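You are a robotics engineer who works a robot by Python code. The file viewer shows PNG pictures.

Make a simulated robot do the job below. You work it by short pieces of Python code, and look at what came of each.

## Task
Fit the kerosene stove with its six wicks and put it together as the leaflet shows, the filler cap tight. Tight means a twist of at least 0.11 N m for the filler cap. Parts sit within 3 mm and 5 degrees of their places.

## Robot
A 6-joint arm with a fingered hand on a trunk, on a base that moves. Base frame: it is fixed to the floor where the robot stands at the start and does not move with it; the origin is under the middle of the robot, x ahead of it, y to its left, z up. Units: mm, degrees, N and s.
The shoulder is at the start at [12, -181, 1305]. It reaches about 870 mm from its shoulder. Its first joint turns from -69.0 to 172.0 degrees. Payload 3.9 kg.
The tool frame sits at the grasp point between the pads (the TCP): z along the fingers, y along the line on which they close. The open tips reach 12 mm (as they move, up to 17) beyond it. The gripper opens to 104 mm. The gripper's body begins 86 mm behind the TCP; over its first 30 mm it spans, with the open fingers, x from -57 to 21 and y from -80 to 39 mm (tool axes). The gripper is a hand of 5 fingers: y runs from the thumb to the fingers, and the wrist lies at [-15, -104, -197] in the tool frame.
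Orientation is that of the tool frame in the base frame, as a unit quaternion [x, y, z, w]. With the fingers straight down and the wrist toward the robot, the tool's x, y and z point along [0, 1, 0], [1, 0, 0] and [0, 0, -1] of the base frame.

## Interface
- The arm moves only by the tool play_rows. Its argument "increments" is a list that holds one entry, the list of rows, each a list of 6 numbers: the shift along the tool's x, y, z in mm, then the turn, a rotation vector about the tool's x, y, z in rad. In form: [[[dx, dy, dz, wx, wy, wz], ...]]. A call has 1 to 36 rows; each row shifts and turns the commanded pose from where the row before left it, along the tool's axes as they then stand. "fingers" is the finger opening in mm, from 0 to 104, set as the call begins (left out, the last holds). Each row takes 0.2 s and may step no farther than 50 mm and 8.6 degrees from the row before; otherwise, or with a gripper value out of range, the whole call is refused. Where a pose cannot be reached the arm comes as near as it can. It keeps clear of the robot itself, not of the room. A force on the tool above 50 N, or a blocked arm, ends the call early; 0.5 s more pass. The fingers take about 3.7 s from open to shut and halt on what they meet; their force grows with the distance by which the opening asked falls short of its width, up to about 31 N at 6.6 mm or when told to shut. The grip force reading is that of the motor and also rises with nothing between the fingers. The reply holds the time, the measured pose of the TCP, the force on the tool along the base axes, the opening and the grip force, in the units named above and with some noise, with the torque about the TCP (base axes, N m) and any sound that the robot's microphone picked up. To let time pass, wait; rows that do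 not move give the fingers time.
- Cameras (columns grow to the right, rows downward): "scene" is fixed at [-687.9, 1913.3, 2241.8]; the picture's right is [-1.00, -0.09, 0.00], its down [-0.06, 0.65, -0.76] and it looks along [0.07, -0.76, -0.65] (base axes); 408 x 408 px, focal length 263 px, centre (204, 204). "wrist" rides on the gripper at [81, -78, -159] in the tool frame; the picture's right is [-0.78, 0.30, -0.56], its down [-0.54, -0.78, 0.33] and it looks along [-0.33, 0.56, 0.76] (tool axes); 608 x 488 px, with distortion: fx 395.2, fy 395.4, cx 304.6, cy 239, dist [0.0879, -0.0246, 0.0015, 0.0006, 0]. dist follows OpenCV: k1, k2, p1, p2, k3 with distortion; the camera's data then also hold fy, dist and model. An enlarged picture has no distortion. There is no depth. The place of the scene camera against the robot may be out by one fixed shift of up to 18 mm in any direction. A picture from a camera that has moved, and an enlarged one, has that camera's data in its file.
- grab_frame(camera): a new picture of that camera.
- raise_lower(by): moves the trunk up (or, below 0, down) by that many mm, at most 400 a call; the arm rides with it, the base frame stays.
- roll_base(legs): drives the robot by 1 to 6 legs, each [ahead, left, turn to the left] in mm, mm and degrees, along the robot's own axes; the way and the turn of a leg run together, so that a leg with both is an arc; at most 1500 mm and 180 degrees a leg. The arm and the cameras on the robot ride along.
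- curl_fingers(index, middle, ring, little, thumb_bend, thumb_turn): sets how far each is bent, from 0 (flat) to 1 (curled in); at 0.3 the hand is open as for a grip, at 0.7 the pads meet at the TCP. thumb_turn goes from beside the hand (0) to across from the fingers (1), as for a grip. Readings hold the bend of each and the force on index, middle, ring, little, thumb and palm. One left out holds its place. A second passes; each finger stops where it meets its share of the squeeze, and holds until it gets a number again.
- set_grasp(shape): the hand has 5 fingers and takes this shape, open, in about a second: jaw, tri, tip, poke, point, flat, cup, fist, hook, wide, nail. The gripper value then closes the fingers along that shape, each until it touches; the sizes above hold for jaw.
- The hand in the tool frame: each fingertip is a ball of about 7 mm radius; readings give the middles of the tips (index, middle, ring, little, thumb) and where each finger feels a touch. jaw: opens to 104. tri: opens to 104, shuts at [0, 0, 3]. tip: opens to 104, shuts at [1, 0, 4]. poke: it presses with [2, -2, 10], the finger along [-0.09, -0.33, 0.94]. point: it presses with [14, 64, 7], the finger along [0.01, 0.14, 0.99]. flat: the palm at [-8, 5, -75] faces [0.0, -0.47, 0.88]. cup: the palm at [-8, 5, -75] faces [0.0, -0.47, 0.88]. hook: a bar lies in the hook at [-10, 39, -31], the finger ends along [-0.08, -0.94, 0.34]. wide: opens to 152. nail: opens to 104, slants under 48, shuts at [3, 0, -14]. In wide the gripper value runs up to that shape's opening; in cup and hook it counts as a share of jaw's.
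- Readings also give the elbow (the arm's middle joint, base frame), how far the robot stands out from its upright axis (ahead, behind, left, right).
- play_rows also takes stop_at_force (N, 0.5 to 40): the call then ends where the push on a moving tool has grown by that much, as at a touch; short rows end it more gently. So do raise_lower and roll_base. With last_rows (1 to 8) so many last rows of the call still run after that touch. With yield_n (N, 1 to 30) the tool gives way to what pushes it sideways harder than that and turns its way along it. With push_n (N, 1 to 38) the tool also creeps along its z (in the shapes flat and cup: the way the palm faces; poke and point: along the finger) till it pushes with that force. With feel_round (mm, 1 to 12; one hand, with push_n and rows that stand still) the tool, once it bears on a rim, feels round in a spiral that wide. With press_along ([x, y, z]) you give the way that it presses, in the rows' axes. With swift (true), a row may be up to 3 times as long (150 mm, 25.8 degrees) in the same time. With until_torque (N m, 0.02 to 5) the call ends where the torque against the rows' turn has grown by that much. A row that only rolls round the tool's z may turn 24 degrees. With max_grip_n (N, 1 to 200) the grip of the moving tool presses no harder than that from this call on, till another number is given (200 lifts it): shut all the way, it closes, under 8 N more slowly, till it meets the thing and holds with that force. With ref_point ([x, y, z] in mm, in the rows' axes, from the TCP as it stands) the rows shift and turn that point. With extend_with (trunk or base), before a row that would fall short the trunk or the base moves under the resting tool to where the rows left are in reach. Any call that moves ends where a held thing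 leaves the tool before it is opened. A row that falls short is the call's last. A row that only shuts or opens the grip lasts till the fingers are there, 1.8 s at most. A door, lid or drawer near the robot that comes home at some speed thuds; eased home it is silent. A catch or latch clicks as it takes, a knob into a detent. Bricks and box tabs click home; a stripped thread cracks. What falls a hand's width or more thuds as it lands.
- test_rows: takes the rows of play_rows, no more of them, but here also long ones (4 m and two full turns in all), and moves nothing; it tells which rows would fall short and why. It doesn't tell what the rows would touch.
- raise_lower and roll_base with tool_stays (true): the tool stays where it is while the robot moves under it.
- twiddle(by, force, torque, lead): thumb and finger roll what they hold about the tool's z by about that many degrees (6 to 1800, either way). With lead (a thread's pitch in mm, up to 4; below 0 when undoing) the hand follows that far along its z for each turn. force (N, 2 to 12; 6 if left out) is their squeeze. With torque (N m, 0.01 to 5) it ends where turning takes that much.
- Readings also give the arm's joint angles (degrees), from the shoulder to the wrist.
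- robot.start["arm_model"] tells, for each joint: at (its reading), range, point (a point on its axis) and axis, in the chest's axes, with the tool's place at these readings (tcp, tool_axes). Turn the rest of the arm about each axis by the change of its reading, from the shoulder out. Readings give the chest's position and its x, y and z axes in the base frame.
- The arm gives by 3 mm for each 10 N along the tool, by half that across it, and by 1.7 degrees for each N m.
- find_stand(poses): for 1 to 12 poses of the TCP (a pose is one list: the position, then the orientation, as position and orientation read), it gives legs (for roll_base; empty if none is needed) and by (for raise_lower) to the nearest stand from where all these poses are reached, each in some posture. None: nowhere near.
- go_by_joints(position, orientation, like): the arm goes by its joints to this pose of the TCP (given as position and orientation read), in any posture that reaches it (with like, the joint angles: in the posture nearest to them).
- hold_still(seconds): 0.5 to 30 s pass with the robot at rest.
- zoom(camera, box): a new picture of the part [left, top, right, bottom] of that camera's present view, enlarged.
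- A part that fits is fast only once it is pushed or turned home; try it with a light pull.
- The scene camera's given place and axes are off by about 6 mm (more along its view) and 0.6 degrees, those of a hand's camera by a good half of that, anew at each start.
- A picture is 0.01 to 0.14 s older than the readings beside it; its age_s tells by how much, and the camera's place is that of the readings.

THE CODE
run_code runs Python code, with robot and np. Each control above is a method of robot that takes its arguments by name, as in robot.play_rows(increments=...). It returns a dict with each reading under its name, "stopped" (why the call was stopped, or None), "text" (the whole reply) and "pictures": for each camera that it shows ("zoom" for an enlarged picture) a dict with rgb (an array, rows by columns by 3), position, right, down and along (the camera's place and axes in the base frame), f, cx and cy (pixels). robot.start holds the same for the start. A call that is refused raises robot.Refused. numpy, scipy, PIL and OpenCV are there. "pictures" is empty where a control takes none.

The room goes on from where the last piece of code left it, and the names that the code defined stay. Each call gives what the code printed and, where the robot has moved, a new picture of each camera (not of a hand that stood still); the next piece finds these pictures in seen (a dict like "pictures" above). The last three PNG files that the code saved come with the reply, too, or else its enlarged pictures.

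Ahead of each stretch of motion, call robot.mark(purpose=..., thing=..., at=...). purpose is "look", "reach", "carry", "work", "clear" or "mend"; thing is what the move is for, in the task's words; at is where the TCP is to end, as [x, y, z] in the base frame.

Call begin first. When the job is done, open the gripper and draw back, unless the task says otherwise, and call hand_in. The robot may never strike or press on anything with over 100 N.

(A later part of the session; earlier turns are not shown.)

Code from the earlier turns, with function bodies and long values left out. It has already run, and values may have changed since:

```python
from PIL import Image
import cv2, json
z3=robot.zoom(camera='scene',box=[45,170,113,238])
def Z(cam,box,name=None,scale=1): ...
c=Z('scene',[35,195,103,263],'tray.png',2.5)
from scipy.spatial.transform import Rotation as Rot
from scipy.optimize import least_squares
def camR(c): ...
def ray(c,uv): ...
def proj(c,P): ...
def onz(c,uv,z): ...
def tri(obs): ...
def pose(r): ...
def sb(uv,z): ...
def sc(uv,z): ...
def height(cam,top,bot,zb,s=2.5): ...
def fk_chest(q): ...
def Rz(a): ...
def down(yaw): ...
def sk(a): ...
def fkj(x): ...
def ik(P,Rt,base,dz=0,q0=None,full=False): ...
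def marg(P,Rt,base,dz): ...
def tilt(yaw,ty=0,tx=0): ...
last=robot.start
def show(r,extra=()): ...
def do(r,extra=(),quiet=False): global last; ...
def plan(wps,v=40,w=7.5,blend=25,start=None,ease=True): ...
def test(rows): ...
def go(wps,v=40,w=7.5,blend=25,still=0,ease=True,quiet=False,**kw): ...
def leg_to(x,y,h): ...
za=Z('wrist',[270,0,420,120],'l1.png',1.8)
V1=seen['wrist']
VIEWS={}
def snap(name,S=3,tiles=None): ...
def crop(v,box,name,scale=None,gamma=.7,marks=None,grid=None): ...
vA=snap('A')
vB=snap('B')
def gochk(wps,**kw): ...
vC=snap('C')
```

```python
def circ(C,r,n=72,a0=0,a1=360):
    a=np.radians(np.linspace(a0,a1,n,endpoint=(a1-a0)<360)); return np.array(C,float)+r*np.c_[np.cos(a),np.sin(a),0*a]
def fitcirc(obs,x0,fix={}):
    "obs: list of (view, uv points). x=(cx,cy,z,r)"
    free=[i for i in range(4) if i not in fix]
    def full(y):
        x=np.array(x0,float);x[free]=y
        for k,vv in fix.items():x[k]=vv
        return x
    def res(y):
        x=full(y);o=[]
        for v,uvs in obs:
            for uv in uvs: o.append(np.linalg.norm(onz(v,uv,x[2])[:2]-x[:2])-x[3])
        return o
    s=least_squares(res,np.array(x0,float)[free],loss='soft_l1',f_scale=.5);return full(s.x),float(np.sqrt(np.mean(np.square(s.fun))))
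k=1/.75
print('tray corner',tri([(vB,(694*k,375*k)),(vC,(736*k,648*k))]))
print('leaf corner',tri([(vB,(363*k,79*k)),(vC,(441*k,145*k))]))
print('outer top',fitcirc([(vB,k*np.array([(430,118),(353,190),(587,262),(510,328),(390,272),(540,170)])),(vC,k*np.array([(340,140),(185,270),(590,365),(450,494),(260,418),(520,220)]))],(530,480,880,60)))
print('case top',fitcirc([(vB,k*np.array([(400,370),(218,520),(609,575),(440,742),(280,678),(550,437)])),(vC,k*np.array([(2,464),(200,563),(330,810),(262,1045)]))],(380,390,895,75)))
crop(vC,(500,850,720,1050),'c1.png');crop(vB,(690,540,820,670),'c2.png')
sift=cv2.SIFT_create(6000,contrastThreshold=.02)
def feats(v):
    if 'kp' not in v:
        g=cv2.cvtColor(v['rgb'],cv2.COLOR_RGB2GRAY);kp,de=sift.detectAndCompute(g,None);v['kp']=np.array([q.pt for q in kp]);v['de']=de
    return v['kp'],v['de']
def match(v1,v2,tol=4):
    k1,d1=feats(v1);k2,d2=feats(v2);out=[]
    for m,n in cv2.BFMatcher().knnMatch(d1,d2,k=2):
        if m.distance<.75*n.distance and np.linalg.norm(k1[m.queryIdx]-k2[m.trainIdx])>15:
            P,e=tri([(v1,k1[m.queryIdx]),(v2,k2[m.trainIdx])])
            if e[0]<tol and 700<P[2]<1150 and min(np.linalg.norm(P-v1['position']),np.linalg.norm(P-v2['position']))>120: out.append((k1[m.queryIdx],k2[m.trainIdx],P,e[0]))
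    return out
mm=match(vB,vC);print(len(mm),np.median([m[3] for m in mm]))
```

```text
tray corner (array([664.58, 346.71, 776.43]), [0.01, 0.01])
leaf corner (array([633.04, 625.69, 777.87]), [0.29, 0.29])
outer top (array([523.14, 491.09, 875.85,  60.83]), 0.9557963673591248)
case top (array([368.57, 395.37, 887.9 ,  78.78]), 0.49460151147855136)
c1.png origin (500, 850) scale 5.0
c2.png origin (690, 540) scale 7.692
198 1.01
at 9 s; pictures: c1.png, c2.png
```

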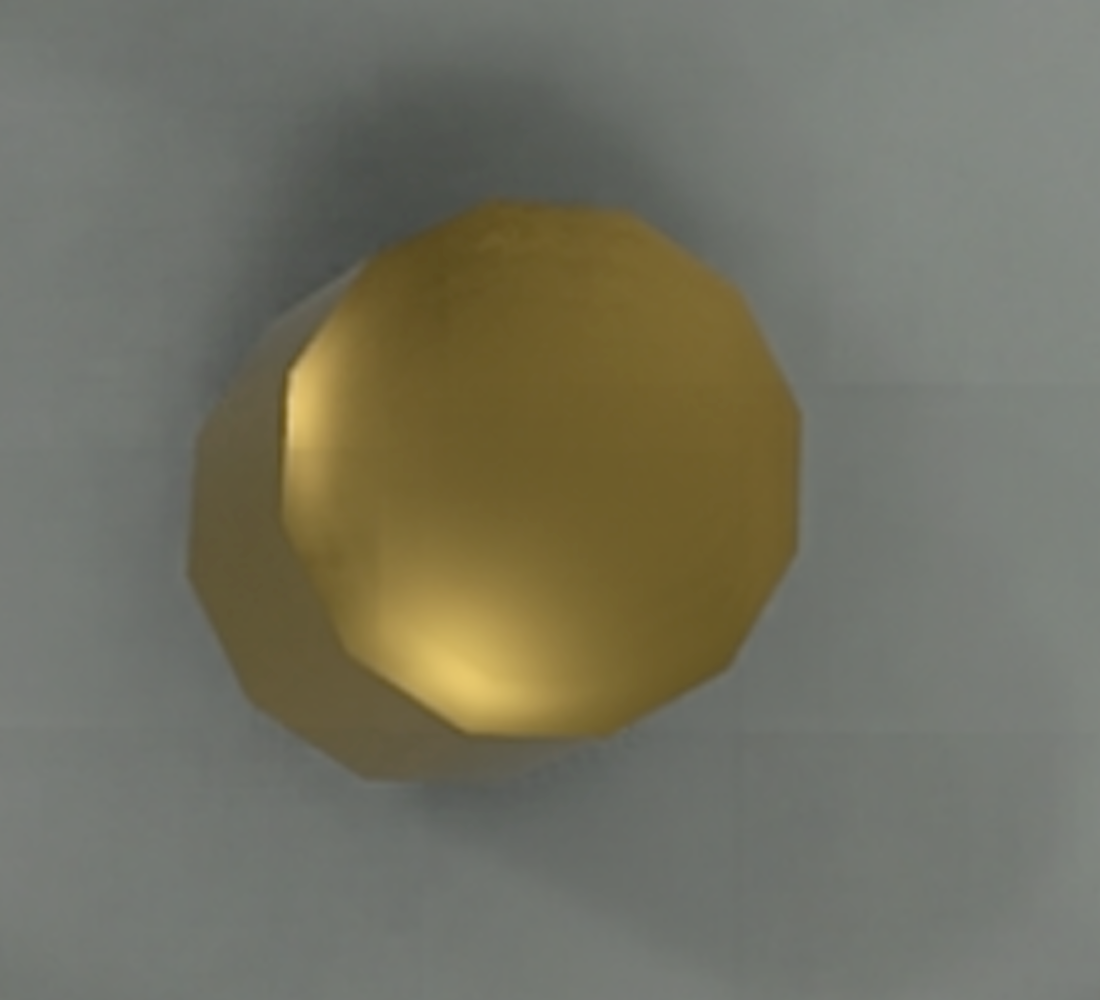

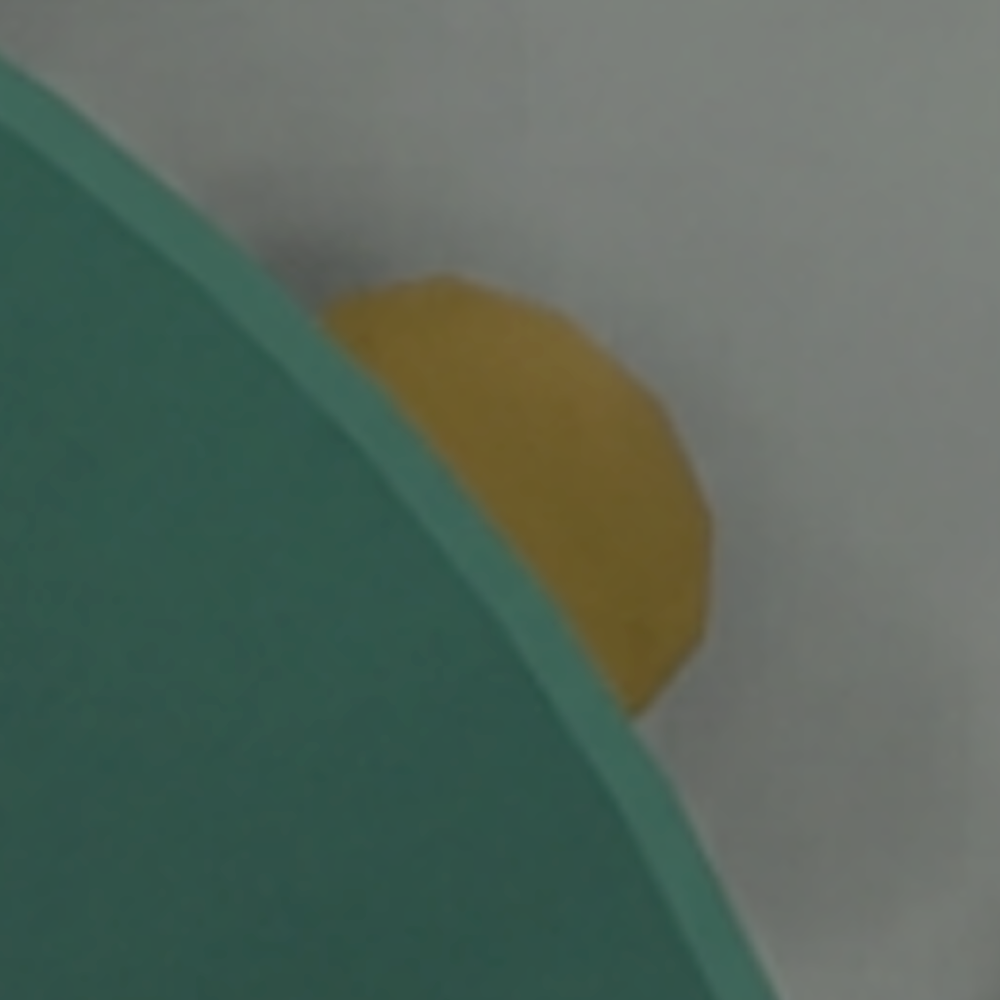

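```python
tv=np.array([(497,200),(630,211),(740,290),(803,415),(798,552),(727,670),(607,738),(467,733),(346,652),(282,517),(290,372),(372,257)])/5+[500,850]
tb=np.array([(445,273),(565,313),(662,400),(714,520),(705,638)])/7.692+[690,540]
x,e=fitcirc([(vC,tv),(vB,tb)],(520,370,795,14));print(x,e)
CAP=x
Pv=np.array([onz(vC,u,x[2]) for u in tv]);print(np.degrees(np.arctan2(*(Pv[:,:2]-x[:2]).T[::-1])))
for i,u in [(7,(366,780)),(8,(250,703)),(9,(187,575)),(10,(197,437))]:
    print(height(vC,np.array(u)/5+[500,850],tv[i],x[2],1))
tips=np.array(last['fingertips'])@vC['R'].T+vC['p'];print(last['fingertips'])
def ball(v,C,r,n=40):
    dd=C-v['position'];dd/=np.linalg.norm(dd);a=np.cross(dd,[0,0,1.]);a/=np.linalg.norm(a);b=np.cross(dd,a);t=np.linspace(0,2*np.pi,n)
    return C+r*(np.outer(np.cos(t),a)+np.outer(np.sin(t),b))
crop(vC,(700,680,1200,1280),'c1.png',marks=np.r_[ball(vC,tips[0],7),ball(vC,tips[4],7)]);
```

```text
[518.53 377.09 794.27  14.96] 0.11717029181090015
[  76.32   46.92   17.4   -12.88  -42.48  -72.57 -102.78 -132.91 -163.33  166.01  136.18  106.36]
(array([508.36, 366.16, 794.27]), array([508.36, 366.03, 778.05]))
(array([504.22, 372.81, 794.27]), array([504.22, 372.62, 778.14]))
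(array([504.05, 380.7 , 794.27]), array([504.07, 380.46, 777.75]))
(array([507.62, 387.56, 794.27]), array([507.67, 387.19, 777.75]))
[[0.1, 32.2, 3.8], [-8.9, -5.0, -47.3], [-25.3, -6.8, -55.2], [-35.7, -7.5, -62.0], [0.7, -33.3, 2.6]]
c1.png origin (700, 680) scale 1.667
at 9 s; pictures: c1.png
```

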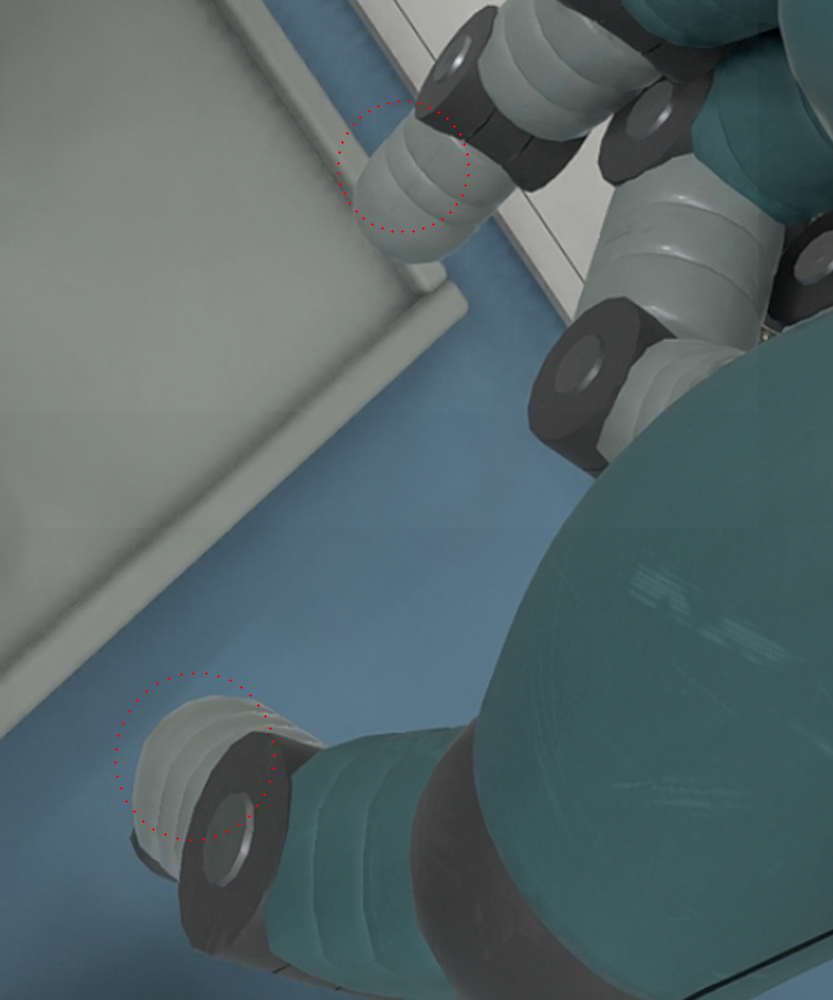

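```python
tipsC=np.array(last['fingertips'])
gochk([((517,375,825),down(33))])
vD=snap('D');tipsD=np.array(last['fingertips'])
tips=tipsD@vD['R'].T+vD['p']
crop(vD,(600,680,1200,1280),'c1.png',marks=np.r_[ball(vD,tips[0],7),ball(vD,tips[4],7),circ(CAP[:3],15)]);
print(vA['position'],vB['position'],V1['position'],Rot.from_matrix(camR(vA).T@camR(vB)).as_rotvec(degrees=True))
print(seen['wrist']['position'],vC['position'])
```

```text
t 10.8 p [518.8 372.3 829.2] ypr [33.44 -0.06 -0.36] F [-1.0, -0.7, -0.2] T [-0.01, 0.02, 0.01] gap 51.5 grip 0.2 ff [0.0, 0.1, 0.1, 0.0, 0.0, 0.0] stop None
    {"joints allow a turn about the tool's z of": [100.0, -30.0]}
c1.png origin (600, 680) scale 1.667
[ 195.5  398.5 1214.3] [ 194.2  400.  1215. ] [ 195.5  398.5 1214.3] [0.01 0.07 0.  ]
[ 387.9  371.5 1107.2] [ 387.9  371.5 1107.2]
at 11 s; pictures: scene, wrist, c1.png
```

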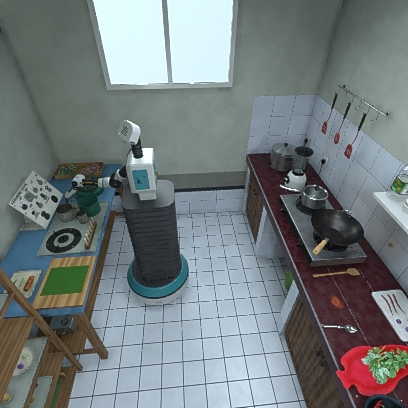

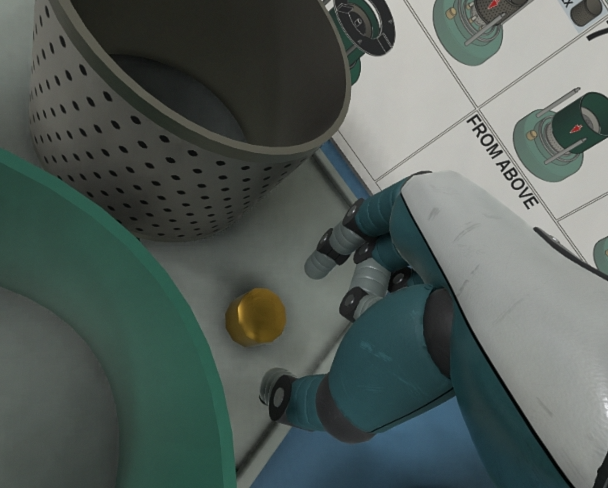

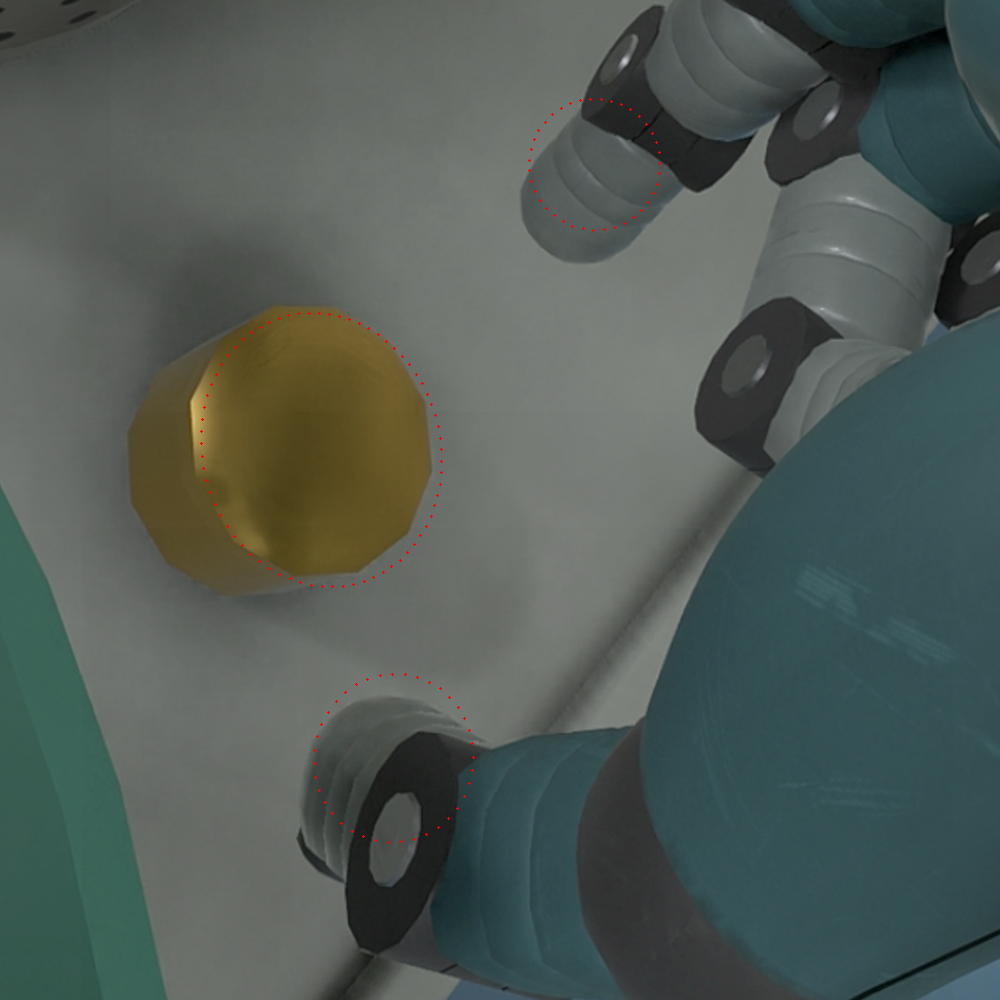

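```python
print(vD['position'],vD['R'].T@(vD['position']-vD['p']))
for i in range(3):
    r=do(robot.hold_still(seconds=.5),quiet=True);g=robot.grab_frame(camera='wrist');w=g['pictures']['wrist'];p,R=pose(r)
    print(r['t'],p,r['orientation'],w['position'],R.T@(w['position']-p),Rot.from_matrix(camR(vD).T@camR(w)).as_rotvec(degrees=True),r['chest position'],r['robot x, y, heading'],r['joint angles'])
print(g['text'],g['taken'])
```

```text
[406.8 398.3 985.3] [  82.44  -78.97 -156.7 ]
11.4 [518.8 372.4 829.1] [0.474, 0.881, -0.001, 0.003] [406.9 398.4 985.3] [  82.38  -78.88 -156.8 ] [-0.02 -0.03 -0.01] [-170.4, 491.4, 1304.8] [-145.7, 496.6, 12.3] [35.7, 8.3, 0.0, 58.3, 23.7, -60.5, -29.5]
11.9 [518.9 372.5 829.2] [0.474, 0.881, -0.001, 0.003] [406.9 398.4 985.4] [  82.35  -79.02 -156.8 ] [-0.01 -0.03 -0.01] [-170.4, 491.4, 1304.8] [-145.7, 496.6, 12.3] [35.8, 8.3, 0.0, 58.3, 23.7, -60.5, -29.5]
12.4 [518.8 372.5 829.1] [0.474, 0.881, -0.001, 0.003] [406.9 398.5 985.4] [  82.38  -78.88 -156.9 ] [-0.01 -0.03 -0.01] [-170.4, 491.4, 1304.8] [-145.7, 496.6, 12.3] [35.8, 8.3, 0.0, 58.3, 23.7, -60.5, -29.5]
taken
at 12 s; pictures: scene, wrist
```

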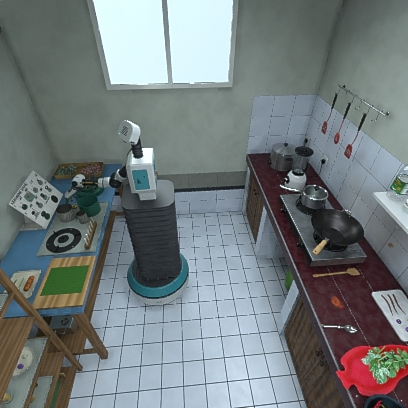

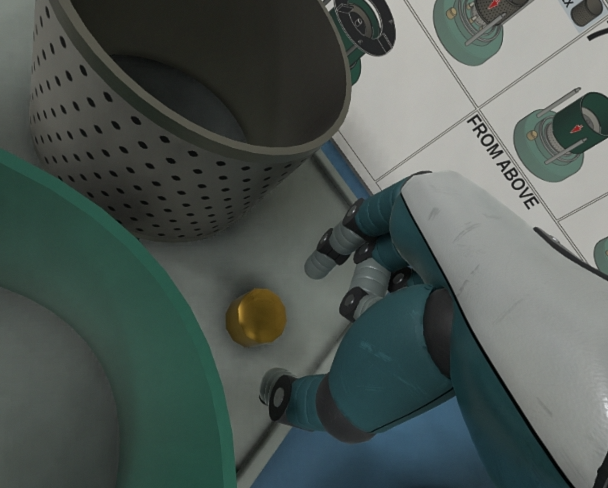

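```python
MT=np.array([81.8,-78.3,-158.2]);MR=Rot.from_rotvec([-38.57,38.42,143.6],degrees=True).as_matrix()
def nrm(v,uv): 
    uv=np.atleast_2d(uv);return np.c_[(uv[:,0]-v['cx'])/v['f'],(uv[:,1]-v['cy'])/v['f'],np.ones(len(uv))]
PAIRS={}
def tracks(names,tol=3):
    par={}
    def find(a):
        while par.setdefault(a,a)!=a: a=par[a]
        return a
    for i,a in enumerate(names):
        for b_ in names[i+1:]:
            if (a,b_) not in PAIRS: PAIRS[a,b_]=match(VIEWS[a],VIEWS[b_],tol)
            if len(PAIRS[a,b_])<8: continue
            for m in PAIRS[a,b_]:
                par[find((a,)+tuple(m[0].round(2)))]=find((b_,)+tuple(m[1].round(2)))
    G={}
    for k_ in list(par): G.setdefault(find(k_),[]).append(k_)
    return [g for g in G.values() if len({x[0] for x in g})==len(g)]
def BAfit(names,mode,sp=.15,sr=.03,TR=None,verbose=True):
    TR=TR or tracks(names);vi=[];ti=[];nn=[]
    for j,g in enumerate(TR):
        for a,u,w in g: vi.append(names.index(a));ti.append(j);nn.append(nrm(VIEWS[a],(u,w))[0])
    vi=np.array(vi);ti=np.array(ti);nn=np.array(nn);N=len(names)
    if mode=='cam': P0=np.array([VIEWS[a]['position'] for a in names]);Rr=np.array([camR(VIEWS[a]) for a in names])
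    else: P0=np.array([VIEWS[a]['p']+VIEWS[a]['R']@MT for a in names]);Rr=np.array([VIEWS[a]['R']@MR for a in names])
    def res(x):
        e=x[6:].reshape(N,6)
        Pc=P0+np.einsum('nij,nj->ni',Rr,x[:3]+e[:,:3]);Rc=Rr@Rot.from_rotvec(x[3:6]+e[:,3:],degrees=True).as_matrix()
        dd=np.einsum('nij,nj->ni',Rc[vi],nn);dd/=np.linalg.norm(dd,axis=1)[:,None]
        M=np.eye(3)-dd[:,:,None]*dd[:,None,:];A=np.zeros((len(TR),3,3));bb=np.zeros((len(TR),3))
        np.add.at(A,ti,M);np.add.at(bb,ti,np.einsum('nij,nj->ni',M,Pc[vi]))
        X=np.linalg.solve(A+1e-9*np.eye(3),bb[...,None])[...,0]
        q=np.einsum('nji,nj->ni',Rc[vi],X[ti]-Pc[vi]);r=(q[:,:2]/q[:,2:]-nn[:,:2])*1185.6/.7
        r=r/np.sqrt(1+(r**2).sum(1,keepdims=True)/2)
        return np.r_[r.ravel(),x[:3]/2.5,x[3:6]/.3,(e[:,:3]/sp).ravel(),(e[:,3:]/sr).ravel()]
    s=least_squares(res,np.zeros(6+6*N),x_scale=np.tile([1,1,1,.1,.1,.1],N+1))
    C=np.linalg.inv(s.jac.T@s.jac)
    if verbose: print(mode,'tracks',len(TR),'cost',round(s.cost,1),'delta',s.x[:6],'sd',np.sqrt(np.diag(C))[:6]);print(np.c_[np.bincount(vi,minlength=N),s.x[6:].reshape(N,6)])
    return s.x
for mode in ('cam','tcp'): BAfit(['B','C','D'],mode)
```

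```text
cam tracks 317 cost 74.8 delta [ 1.43 -3.31  3.    0.42 -0.45  0.12] sd [1.76 1.34 2.12 0.11 0.07 0.2 ]
[[246.     0.02   0.01  -0.03  -0.01   0.    -0.02]
 [237.    -0.22  -0.01  -0.03   0.01  -0.05   0.05]
 [189.     0.21  -0.01   0.07   0.01   0.04  -0.03]]
tcp tracks 317 cost 74.2 delta [-0.46 -1.18  0.33  0.3  -0.31  0.27] sd [1.8  1.41 2.1  0.12 0.08 0.22]
[[246.    -0.    -0.02   0.03   0.01  -0.01   0.02]
 [237.     0.09  -0.14  -0.03   0.02   0.04  -0.06]
 [189.    -0.09   0.15   0.    -0.02  -0.03   0.04]]
at 12 s; pictures: none, as the robot has not moved
```

```python
DELTA=np.array([0.5,-2.3,1.6,.36,-.38,.19]);MODE='tcp'
def cal(v,mode=None,delta=None):
    mode=mode or MODE; dl=DELTA if delta is None else delta
    if mode=='cam':P,Rr=v['position'],camR(v)
    else:P,Rr=v['p']+v['R']@MT,v['R']@MR
    Rc=Rr@Rot.from_rotvec(dl[3:],degrees=True).as_matrix()
    o=dict(v);o.update(position=P+Rr@dl[:3],right=Rc[:,0],down=Rc[:,1],along=Rc[:,2]);return o
tD=np.array([(273,307),(335,307),(392,342),(427,402),(432,472),(409,535),(360,573),(296,576),(234,542),(196,475),(190,402),(219,340)])/1.667+[600,680]
for mode in ('tcp','cam'):
    print(mode,fitcirc([(cal(vC,mode),tv),(cal(vB,mode),tb),(cal(vD,mode),tD)],(520,370,795,14)),fitcirc([(cal(vD,mode),tD)],(520,370,795,14),{3:15}))
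cD=cal(vD);x,_=fitcirc([(cal(vC),tv),(cal(vB),tb),(cD,tD)],(520,370,795,14))
crop(cD,(600,680,1200,1280),'c1.png',marks=np.r_[ball(cD,tips[0],7),ball(cD,tips[4],7),circ(x[:3],15),circ(x[:3]-[0,0,16],15)]);
```

```text
tcp (array([513.9 , 383.06, 806.08,  14.26]), 0.3284150565607731) (array([519.02, 382.23, 798.05,  15.  ]), 0.09158809704780299)
cam (array([517.73, 382.45, 797.71,  14.91]), 0.3977890749248017) (array([518.09, 382.59, 796.48,  15.  ]), 0.0918932344902693)
c1.png origin (600, 680) scale 1.667
at 12 s; pictures: c1.png
```

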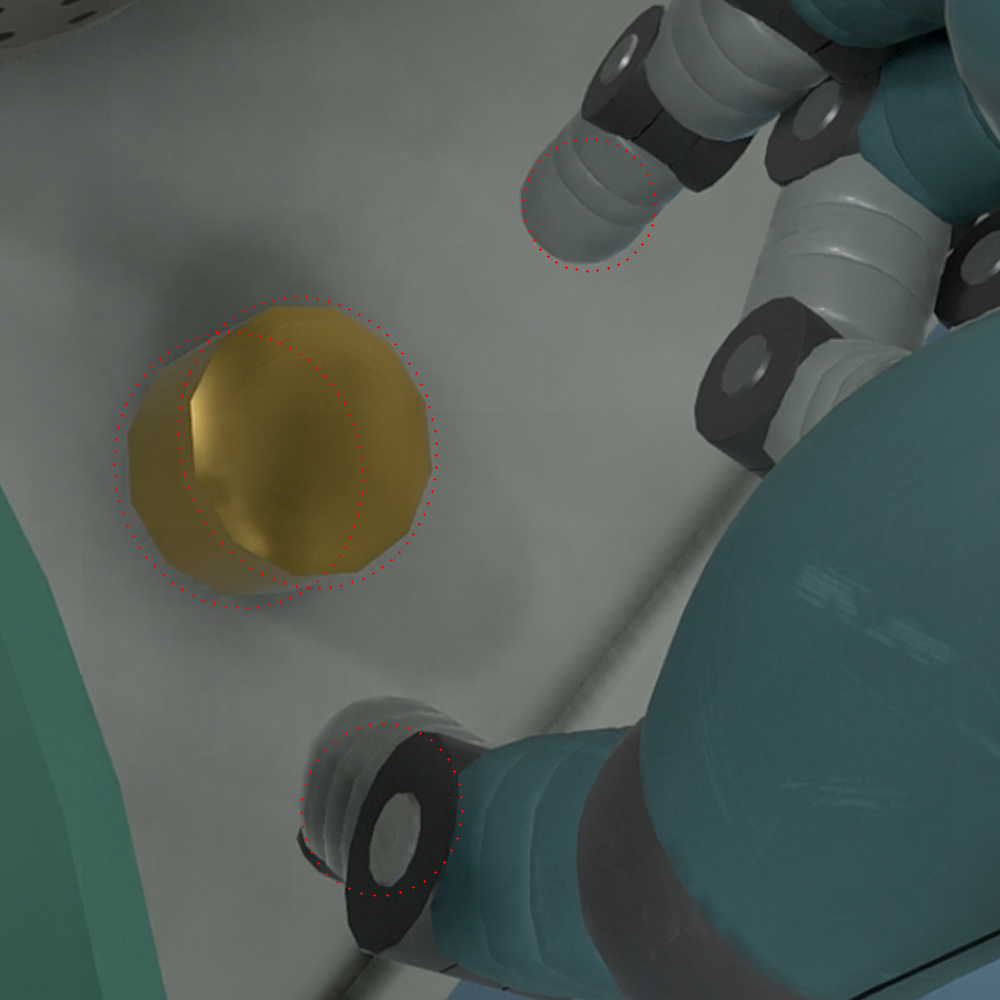

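```python
MT=np.array([81.3,-78.2,-158.7])
TIPOBS=[(tipsD[0],(946.5,803.5),5),(tipsD[4],(828,1148),7)]
def BAfit(names,mode,sp=.15,sr=.03,TR=None,extra=[],verbose=True):
    TR=(TR or tracks(names))+extra;vi=[];ti=[];nn=[]
    for j,g in enumerate(TR):
        for a,u,w in g: vi.append(names.index(a));ti.append(j);nn.append(nrm(VIEWS[a],(u,w))[0])
    vi=np.array(vi);ti=np.array(ti);nn=np.array(nn);N=len(names)
    if mode=='cam': P0=np.array([VIEWS[a]['position'] for a in names]);Rr=np.array([camR(VIEWS[a]) for a in names])
    else: P0=np.array([VIEWS[a]['p']+VIEWS[a]['R']@MT for a in names]);Rr=np.array([VIEWS[a]['R']@MR for a in names])
    def res(x,out=False):
        e=x[6:].reshape(N,6)
        Pc=P0+np.einsum('nij,nj->ni',Rr,x[:3]+e[:,:3]);Rc=Rr@Rot.from_rotvec(x[3:6]+e[:,3:],degrees=True).as_matrix()
        dd=np.einsum('nij,nj->ni',Rc[vi],nn);dd/=np.linalg.norm(dd,axis=1)[:,None]
        M=np.eye(3)-dd[:,:,None]*dd[:,None,:];A=np.zeros((len(TR),3,3));bb=np.zeros((len(TR),3))
        np.add.at(A,ti,M);np.add.at(bb,ti,np.einsum('nij,nj->ni',M,Pc[vi]))
        X=np.linalg.solve(A+1e-9*np.eye(3),bb[...,None])[...,0]
        if out: return Pc,Rc,X
        q=np.einsum('nji,nj->ni',Rc[vi],X[ti]-Pc[vi]);r=(q[:,:2]/q[:,2:]-nn[:,:2])*1185.6/.7
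        r=r/np.sqrt(1+(r**2).sum(1,keepdims=True)/2)
        Pm=MT+MR@x[:3];Rm=MR@Rot.from_rotvec(x[3:6],degrees=True).as_matrix();ft=[]
        for Pt,uv,sg in TIPOBS:
            q=Rm.T@(Pt-Pm);ft+=list((q[:2]/q[2]*1185.6+[913.8,717]-uv)/sg)
        return np.r_[r.ravel(),x[:3]/2.5,x[3:6]/.3,(e[:,:3]/sp).ravel(),(e[:,3:]/sr).ravel(),ft]
    s=least_squares(res,np.r_[DELTA,np.zeros(6*N)],x_scale=np.tile([1,1,1,.1,.1,.1],N+1))
    C=np.linalg.inv(s.jac.T@s.jac)
    if verbose: print(mode,'tracks',len(TR),'cost',round(s.cost,1),'delta',s.x[:6],'sd',np.sqrt(np.diag(C))[:6],'tips',s.fun[-2*len(TIPOBS):]);print(np.c_[np.bincount(vi,minlength=N),s.x[6:].reshape(N,6)])
    Pc,Rc,X=res(s.x,True);out={}
    for i,a in enumerate(names):
        o=dict(VIEWS[a]);o.update(position=Pc[i],right=Rc[i][:,0],down=Rc[i][:,1],along=Rc[i][:,2]);out[a]=o
    return s.x[:6],out,X
ex=[[('C',)+tuple(tv[i]),('D',)+tuple(tD[i])] for i in range(12)]
for mode in ('cam','tcp'):
    dl,VV,X=BAfit(['B','C','D'],mode,sp=.4,sr=.08,extra=ex)
    Cc=X[-12:].mean(0);print('cap',Cc,np.linalg.norm(X[-12:]-Cc,axis=1).mean())
    q=camR(VV['D']).T@(Cc-VV['D']['position']);pt=MT+MR@dl[:3]+MR@Rot.from_rotvec(dl[3:],degrees=True).as_matrix()@q
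    print('in tool',pt,'in reading frame',vD['p']+vD['R']@pt)
```

```text
cam tracks 329 cost 67.6 delta [ 0.22 -1.96 -0.65  0.3  -0.25  0.18] sd [0.71 0.88 1.94 0.13 0.1  0.21] tips [ 0.29 -0.96 -0.45  1.  ]
[[246.     0.08   0.    -0.08  -0.02  -0.     0.01]
 [249.    -0.5   -0.24  -0.03   0.02  -0.07   0.07]
 [201.     0.45   0.2    0.14   0.02   0.06  -0.06]]
cap [514.45 381.93 802.81] 14.641220672779573
in tool [ 9.95  2.16 24.48] in reading frame [515.23 381.68 804.66]
tcp tracks 329 cost 69.2 delta [-0.16 -2.54 -1.21  0.18 -0.16  0.19] sd [0.74 0.89 1.93 0.14 0.11 0.23] tips [ 0.32 -0.86 -0.29  0.97]
[[246.     0.1   -0.08   0.09   0.06  -0.05   0.01]
 [249.    -0.01  -0.34  -0.23  -0.03   0.04  -0.09]
 [201.    -0.1    0.36   0.17  -0.02  -0.     0.09]]
cap [513.87 381.72 806.22] 14.54146538066025
in tool [10.84  1.32 22.57] in reading frame [514.03 381.97 806.56]
at 12 s; pictures: none, as the robot has not moved
```

```python
pb=proj(vB,Pv);idx=[int(np.argmin(np.linalg.norm(pb-u,axis=1))) for u in tb];print(idx)
for i,u in zip(idx,tb): ex[i].append(('B',)+tuple(u))
ex2=[[('B',694*k,375*k),('C',736*k,648*k)],[('B',363*k,79*k),('C',441*k,145*k)]]
for mode in ('cam','tcp'):
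    dl,VV,X=BAfit(['B','C','D'],mode,sp=.4,sr=.08,extra=ex2+ex*3)
    Cc=X[-12:].mean(0);print('cap',Cc,np.linalg.norm(X[-12:]-Cc,axis=1).mean(),X[-12:,2],X[-38:-36])
    q=camR(VV['D']).T@(Cc-VV['D']['position']);pt=MT+MR@dl[:3]+MR@Rot.from_rotvec(dl[3:],degrees=True).as_matrix()@q
    print('in tool',pt,'in reading frame',vD['p']+vD['R']@pt)
    print((proj(VV['B'],X[-12:][idx])-tb).ravel())
for a in PAIRS: print(a,len(PAIRS[a]))
im=vC['rgb'].copy()
for g in tracks(['B','C','D']):
    for a,u,w in g:
        if a=='C': cv2.circle(im,(int(u),int(w)),5,(255,0,0) if len(g)==3 else (0,0,255),-1)
Image.fromarray(im).resize((912,732)).save('m.png')
```

```text
[1, 2, 3, 4, 5]
cam tracks 355 cost 75.0 delta [ 0.28 -2.02 -0.48  0.28 -0.26  0.2 ] sd [0.71 0.88 1.93 0.13 0.1  0.21] tips [ 0.27 -1.   -0.47  1.03]
[[263.     0.09   0.02  -0.1   -0.01   0.    -0.  ]
 [275.    -0.54  -0.23   0.01   0.02  -0.06   0.08]
 [225.     0.48   0.17   0.13   0.01   0.05  -0.06]]
cap [514.46 381.89 802.82] 14.613106847314624 [801.17 802.64 803.3  803.44 803.19 802.89 803.57 803.5  803.21 803.15 802.62 801.1 ] [[650.65 353.14 792.1 ]
 [629.05 627.8  785.2 ]]
in tool [ 9.91  2.17 24.49] in reading frame [515.26 381.65 804.65]
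[-0.11  0.09  0.04 -0.09  0.2   0.24 -0.05  0.12  0.08 -0.1 ]
tcp tracks 355 cost 77.0 delta [-0.18 -2.45 -1.3   0.21 -0.15  0.19] sd [0.73 0.88 1.92 0.13 0.11 0.22] tips [ 0.32 -0.85 -0.28  0.95]
[[263.     0.07  -0.07   0.11   0.05  -0.04   0.  ]
 [275.     0.04  -0.35  -0.27  -0.03   0.03  -0.1 ]
 [225.    -0.13   0.36   0.18  -0.    -0.     0.11]]
cap [514.12 381.74 805.72] 14.576524397938323 [804.08 805.34 806.05 806.24 806.01 805.71 806.72 806.61 806.27 806.12 805.54 803.99] [[650.16 353.07 794.74]
 [629.   627.15 786.91]]
in tool [10.67  1.5  23.05] in reading frame [514.28 381.92 806.09]
[-0.07  0.05  0.07 -0.14  0.23  0.18 -0.03  0.03  0.1  -0.19]
('B', 'C') 192
('B', 'D') 141
('C', 'D') 128
at 12 s; pictures: m.png
```

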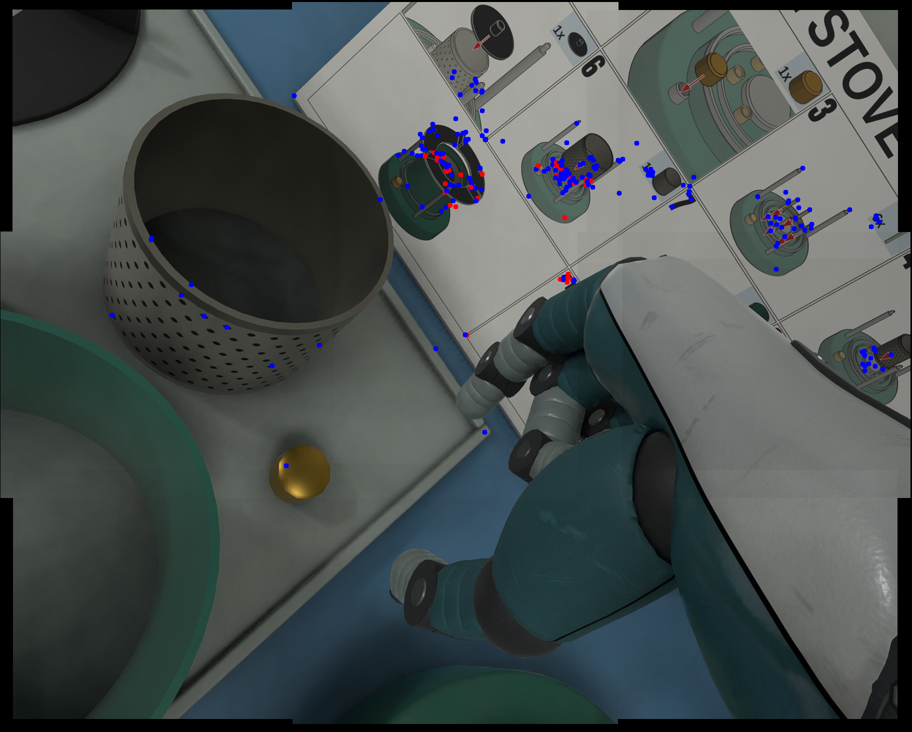

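```python
DELTA=np.array([.2,-2.1,-.7,.27,-.24,.2])
go([((515.5,380.5,816),down(32)),((515.2,381.5,801),down(32))],fingers=40,stop_at_force=4)
vE=snap('E');cE=cal(vE);tips=np.array(last['fingertips'])@vE['R'].T+vE['p']
crop(cE,(650,720,1100,1220),'c1.png',marks=np.r_[ball(cE,tips[0],7),ball(cE,tips[4],7),circ((515.2,381.7,804.5),14.6),circ((515.2,381.7,788.5),14.6)]);
Z('scene',[60,185,100,225],'c2.png',2);
```

```text
t 13.9 p [515.  381.3 800.6] ypr [31.85  0.    0.  ] F [-0.2, 0.2, 1.5] T [0.04, 0.03, -0.01] gap 38.4 grip 0.0 ff [1.4, 0.0, 0.0, 0.0, 0.6, 0.1] stop None
    {'touch': [[3.1, 27.8, 12.7], None, None, None, [2.4, -31.7, 12.4]], "joints allow a turn about the tool's z of": [90.0, -20.0]}
c1.png origin (650, 720) scale 2.0
at 14 s; pictures: scene, wrist, c1.png, c2.png
```

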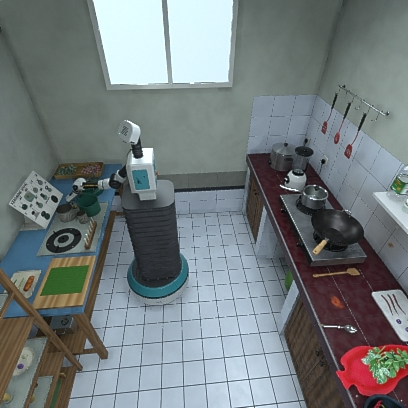

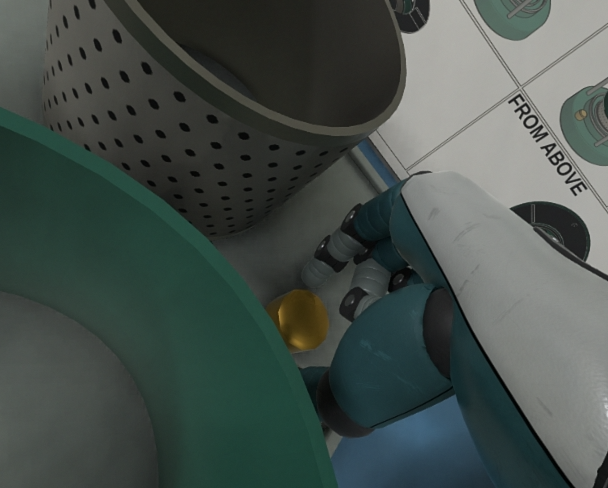

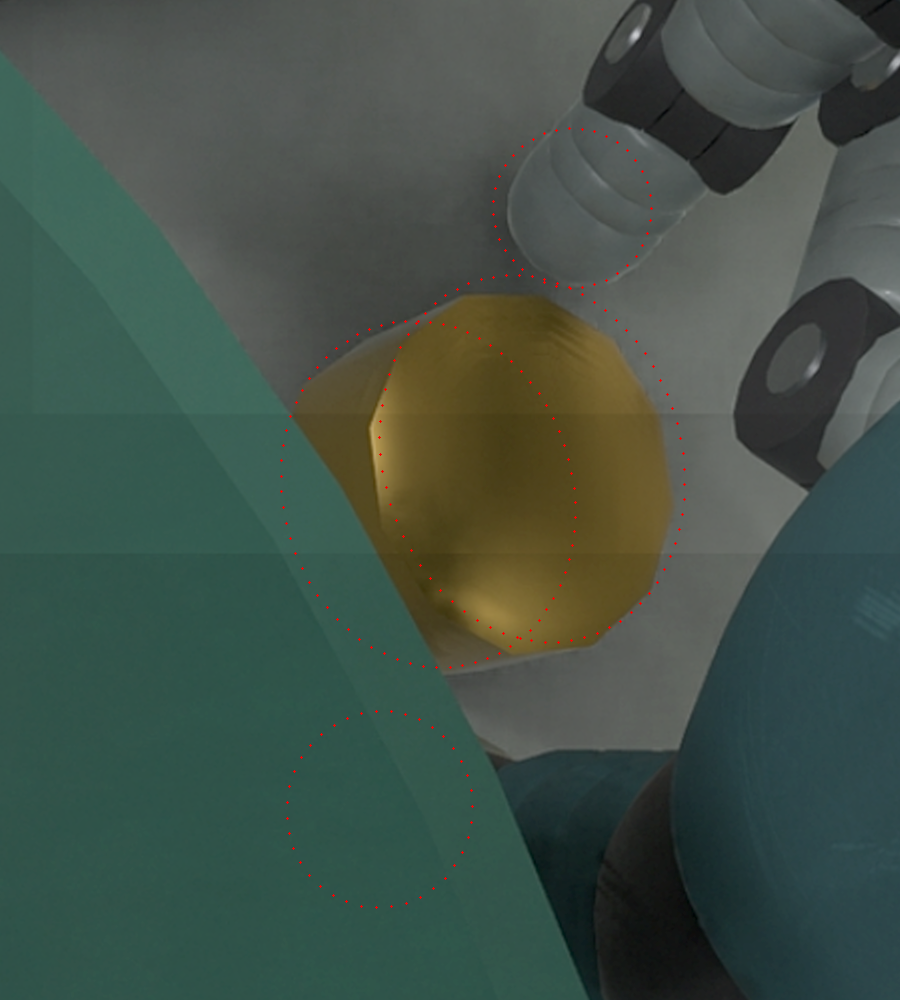

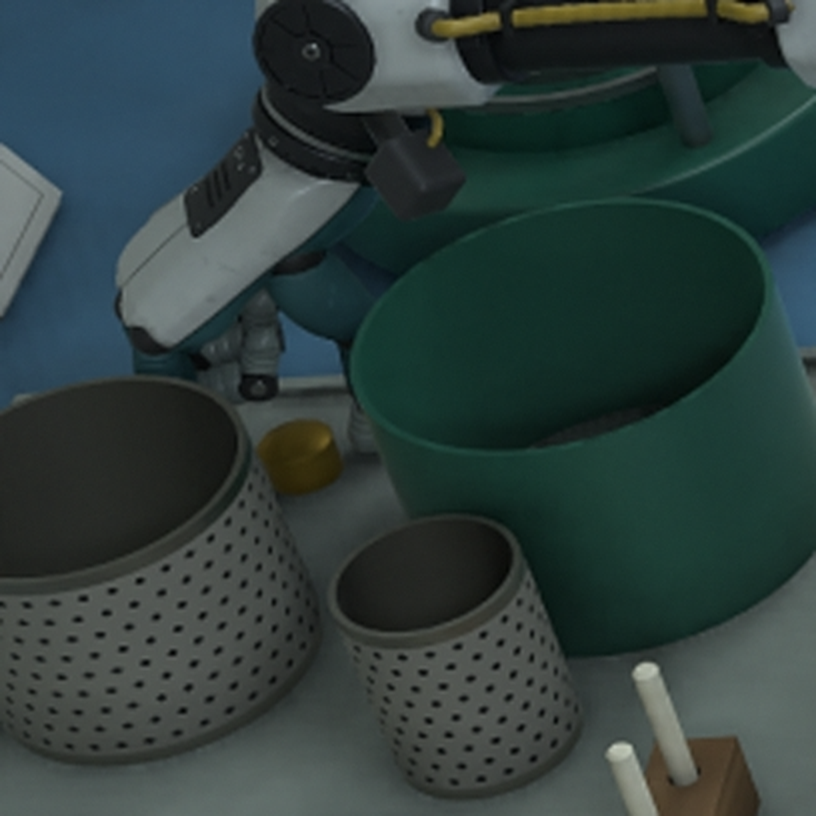

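```python
print(last['fingertips'])
r=do(robot.play_rows(increments=[[[0,-.8,-1.5,0,0,0],[0]*6,[0]*6,[0]*6,[0]*6]],fingers=0,max_grip_n=10),['fingertips'])
vF=snap('F');cF=cal(vF);tips=np.array(last['fingertips'])@vF['R'].T+vF['p']
crop(cF,(650,720,1100,1220),'c1.png',marks=np.r_[ball(cF,tips[0],7),ball(cF,tips[4],7),circ((515.2,381.7,804.5),14.6),circ((515.2,381.7,788.5),14.6)]);
base=last['robot x, y, heading']
# scene offsets: cap seen by scene vs wrist
print(onz(c,(594/2.5,178/2.5),804.5))
for P in [(388,110,862),(388,110,930),(370,100,1030)]:
    print(P,' '.join(f"{y}:{marg(P,down(y),base,0)[0]:.0f}" for y in range(-120,151,15)))
    for y in (-90,-70,-45,0,20,60,90): print('   ',y,ik(P,down(y),base,0)[0].round())
```

```text
[[0.7, 26.4, 3.8], [-8.9, -5.0, -47.3], [-25.3, -6.8, -55.2], [-35.7, -7.5, -62.0], [-0.2, -28.1, 3.1]]
t 15.4 p [513.3 379.3 800. ] ypr [31.75  0.1  -0.06] F [0.2, -0.2, 0.9] T [0.04, -0.01, 0.01] gap 23.6 grip 9.5 ff [9.4, 0.1, 0.0, 0.0, 8.7, 0.0] stop None
    fingertips [[0.0, 18.8, 3.9], [-9.5, -3.6, -53.4], [-23.9, -6.2, -61.6], [-36.0, -6.2, -67.0], [0.5, -19.6, 2.6]]
    {'mean force': [0.07, 0.38, 0.84], 'touch': [[0.0, 14.8, 4.5], None, None, None, [0.1, -13.4, 1.9]], "joints allow a turn about the tool's z of": [90.0, -20.0]}
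c1.png origin (650, 720) scale 2.0
[523.73 369.48 804.5 ]
(388, 110, 862) -120:7 -105:12 -90:17 -75:24 -60:31 -45:39 -30:37 -15:32 0:27 15:23 30:21 45:21 60:24 75:27 90:16 105:-2 120:-7 135:-7 150:-6
    -90 [ 21.  20.  73. -18. -98.  92.]
    -70 [ 13.  23.  82. -14. -89.  78.]
    -45 [  5.  29.  91.  -2. -76.  60.]
    0 [ -4.  45.  95.  34. -54.  20.]
    20 [ -3.  50.  91.  56. -51.  -9.]
    60 [ 16.  48.  70.  79. -76. -66.]
    90 [  39.   40.   42.   66.  -99. -104.]
(388, 110, 930) -120:-3 -105:2 -90:7 -75:13 -60:20 -45:28 -30:30 -15:22 0:15 15:10 30:9 45:12 60:16 75:21 90:11 105:1 120:0 135:-5 150:-10
    -90 [  23.   22.   82.  -17. -108.   88.]
    -70 [ 16.  26.  92. -11. -99.  74.]
    -45 [  6.  35. 101.   4. -87.  60.]
    0 [ -8.  57. 104.  40. -57.  29.]
    20 [ -7.  63. 100.  62. -51.   1.]
    60 [ 14.  56.  80.  85. -77. -57.]
    90 [  34.   46.   59.   75. -104.  -91.]
(370, 100, 1030) -120:-19 -105:-13 -90:-8 -75:-2 -60:5 -45:16 -30:-0 -15:-10 0:-15 15:-14 30:-9 45:-1 60:-3 75:8 90:6 105:-7 120:-19 135:-26 150:-30
    -90 [  27.   28.   94.  -14. -115.   81.]
    -70 [  19.   35.  104.   -3. -115.   72.]
    -45 [  6.  51. 114.  20. -99.  68.]
    0 [  1.  65. 116.  56. -71.  30.]
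    20 [ -8.  78. 111.  74. -50.  11.]
    60 [  7.  75.  90. 103. -72. -50.]
    90 [  32.   56.   74.   90. -109.  -78.]
at 15 s; pictures: scene, wrist, c1.png
```

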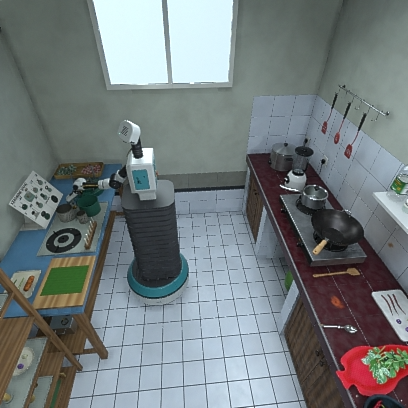

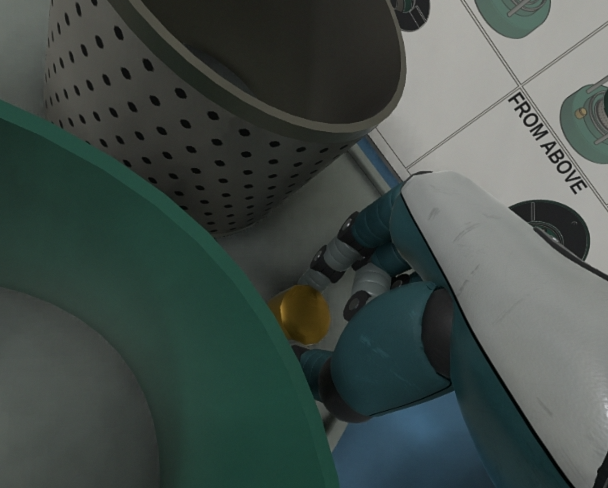

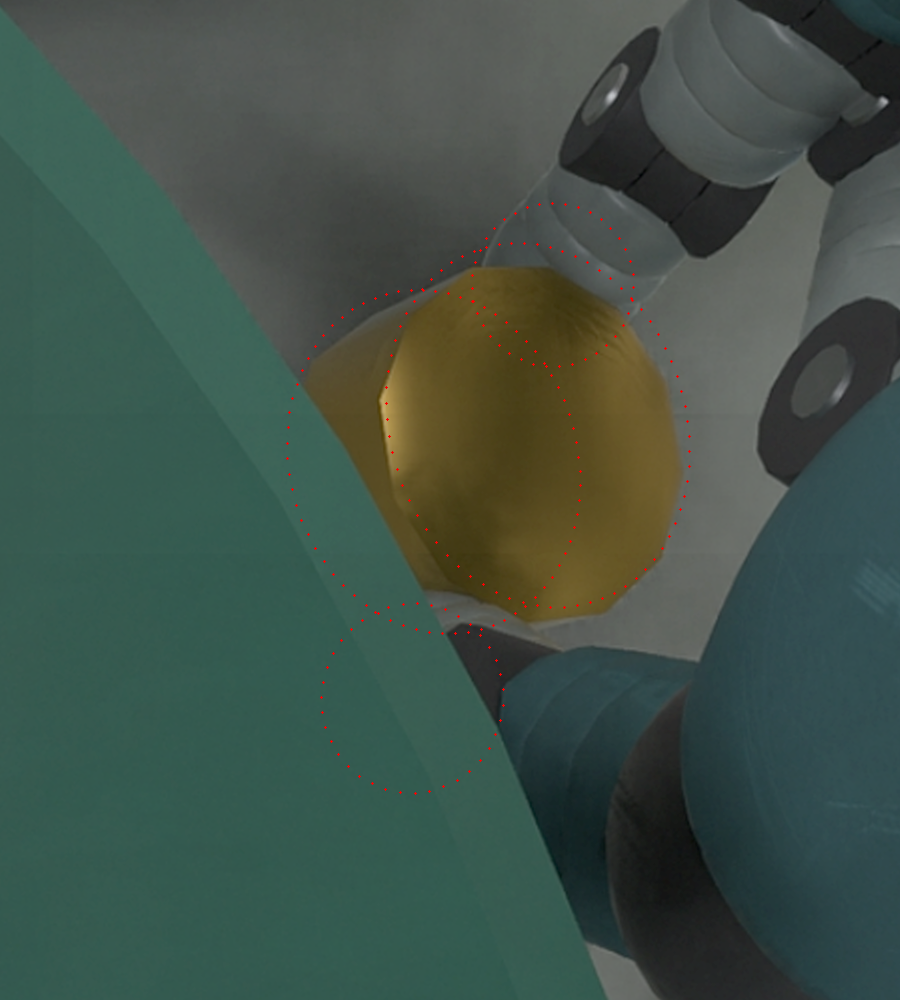

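```python
robot.mark(purpose='carry',thing='filler cap',at=[386,110,856])
gochk([((513,379,905),down(34)),((505,340,1030),down(42)),((470,125,1035),down(55))],blend=50)
print(last['joint angles'])
vG=snap('G');crop(vG,(0,300,1300,1464),'G.png',1);
```

```text
t 18.8 p [ 470.4  128.2 1035.2] ypr [54.98 -0.12  0.4 ] F [0.4, 0.3, -0.5] T [0.02, 0.0, -0.01] gap 23.6 grip 9.7 ff [9.3, 0.0, 0.0, 0.0, 9.3, 0.0] stop None
    {'touch': [[0.5, 15.3, 3.7], None, None, None, [-0.4, -12.8, 3.5]], "joints allow a turn about the tool's z of": [180.0, -20.0]}
[42.6, 45.9, 0.0, 68.5, 67.8, -94.4, -51.1]
G.png origin (0, 300) scale 1
at 19 s; pictures: scene, wrist, G.png
```

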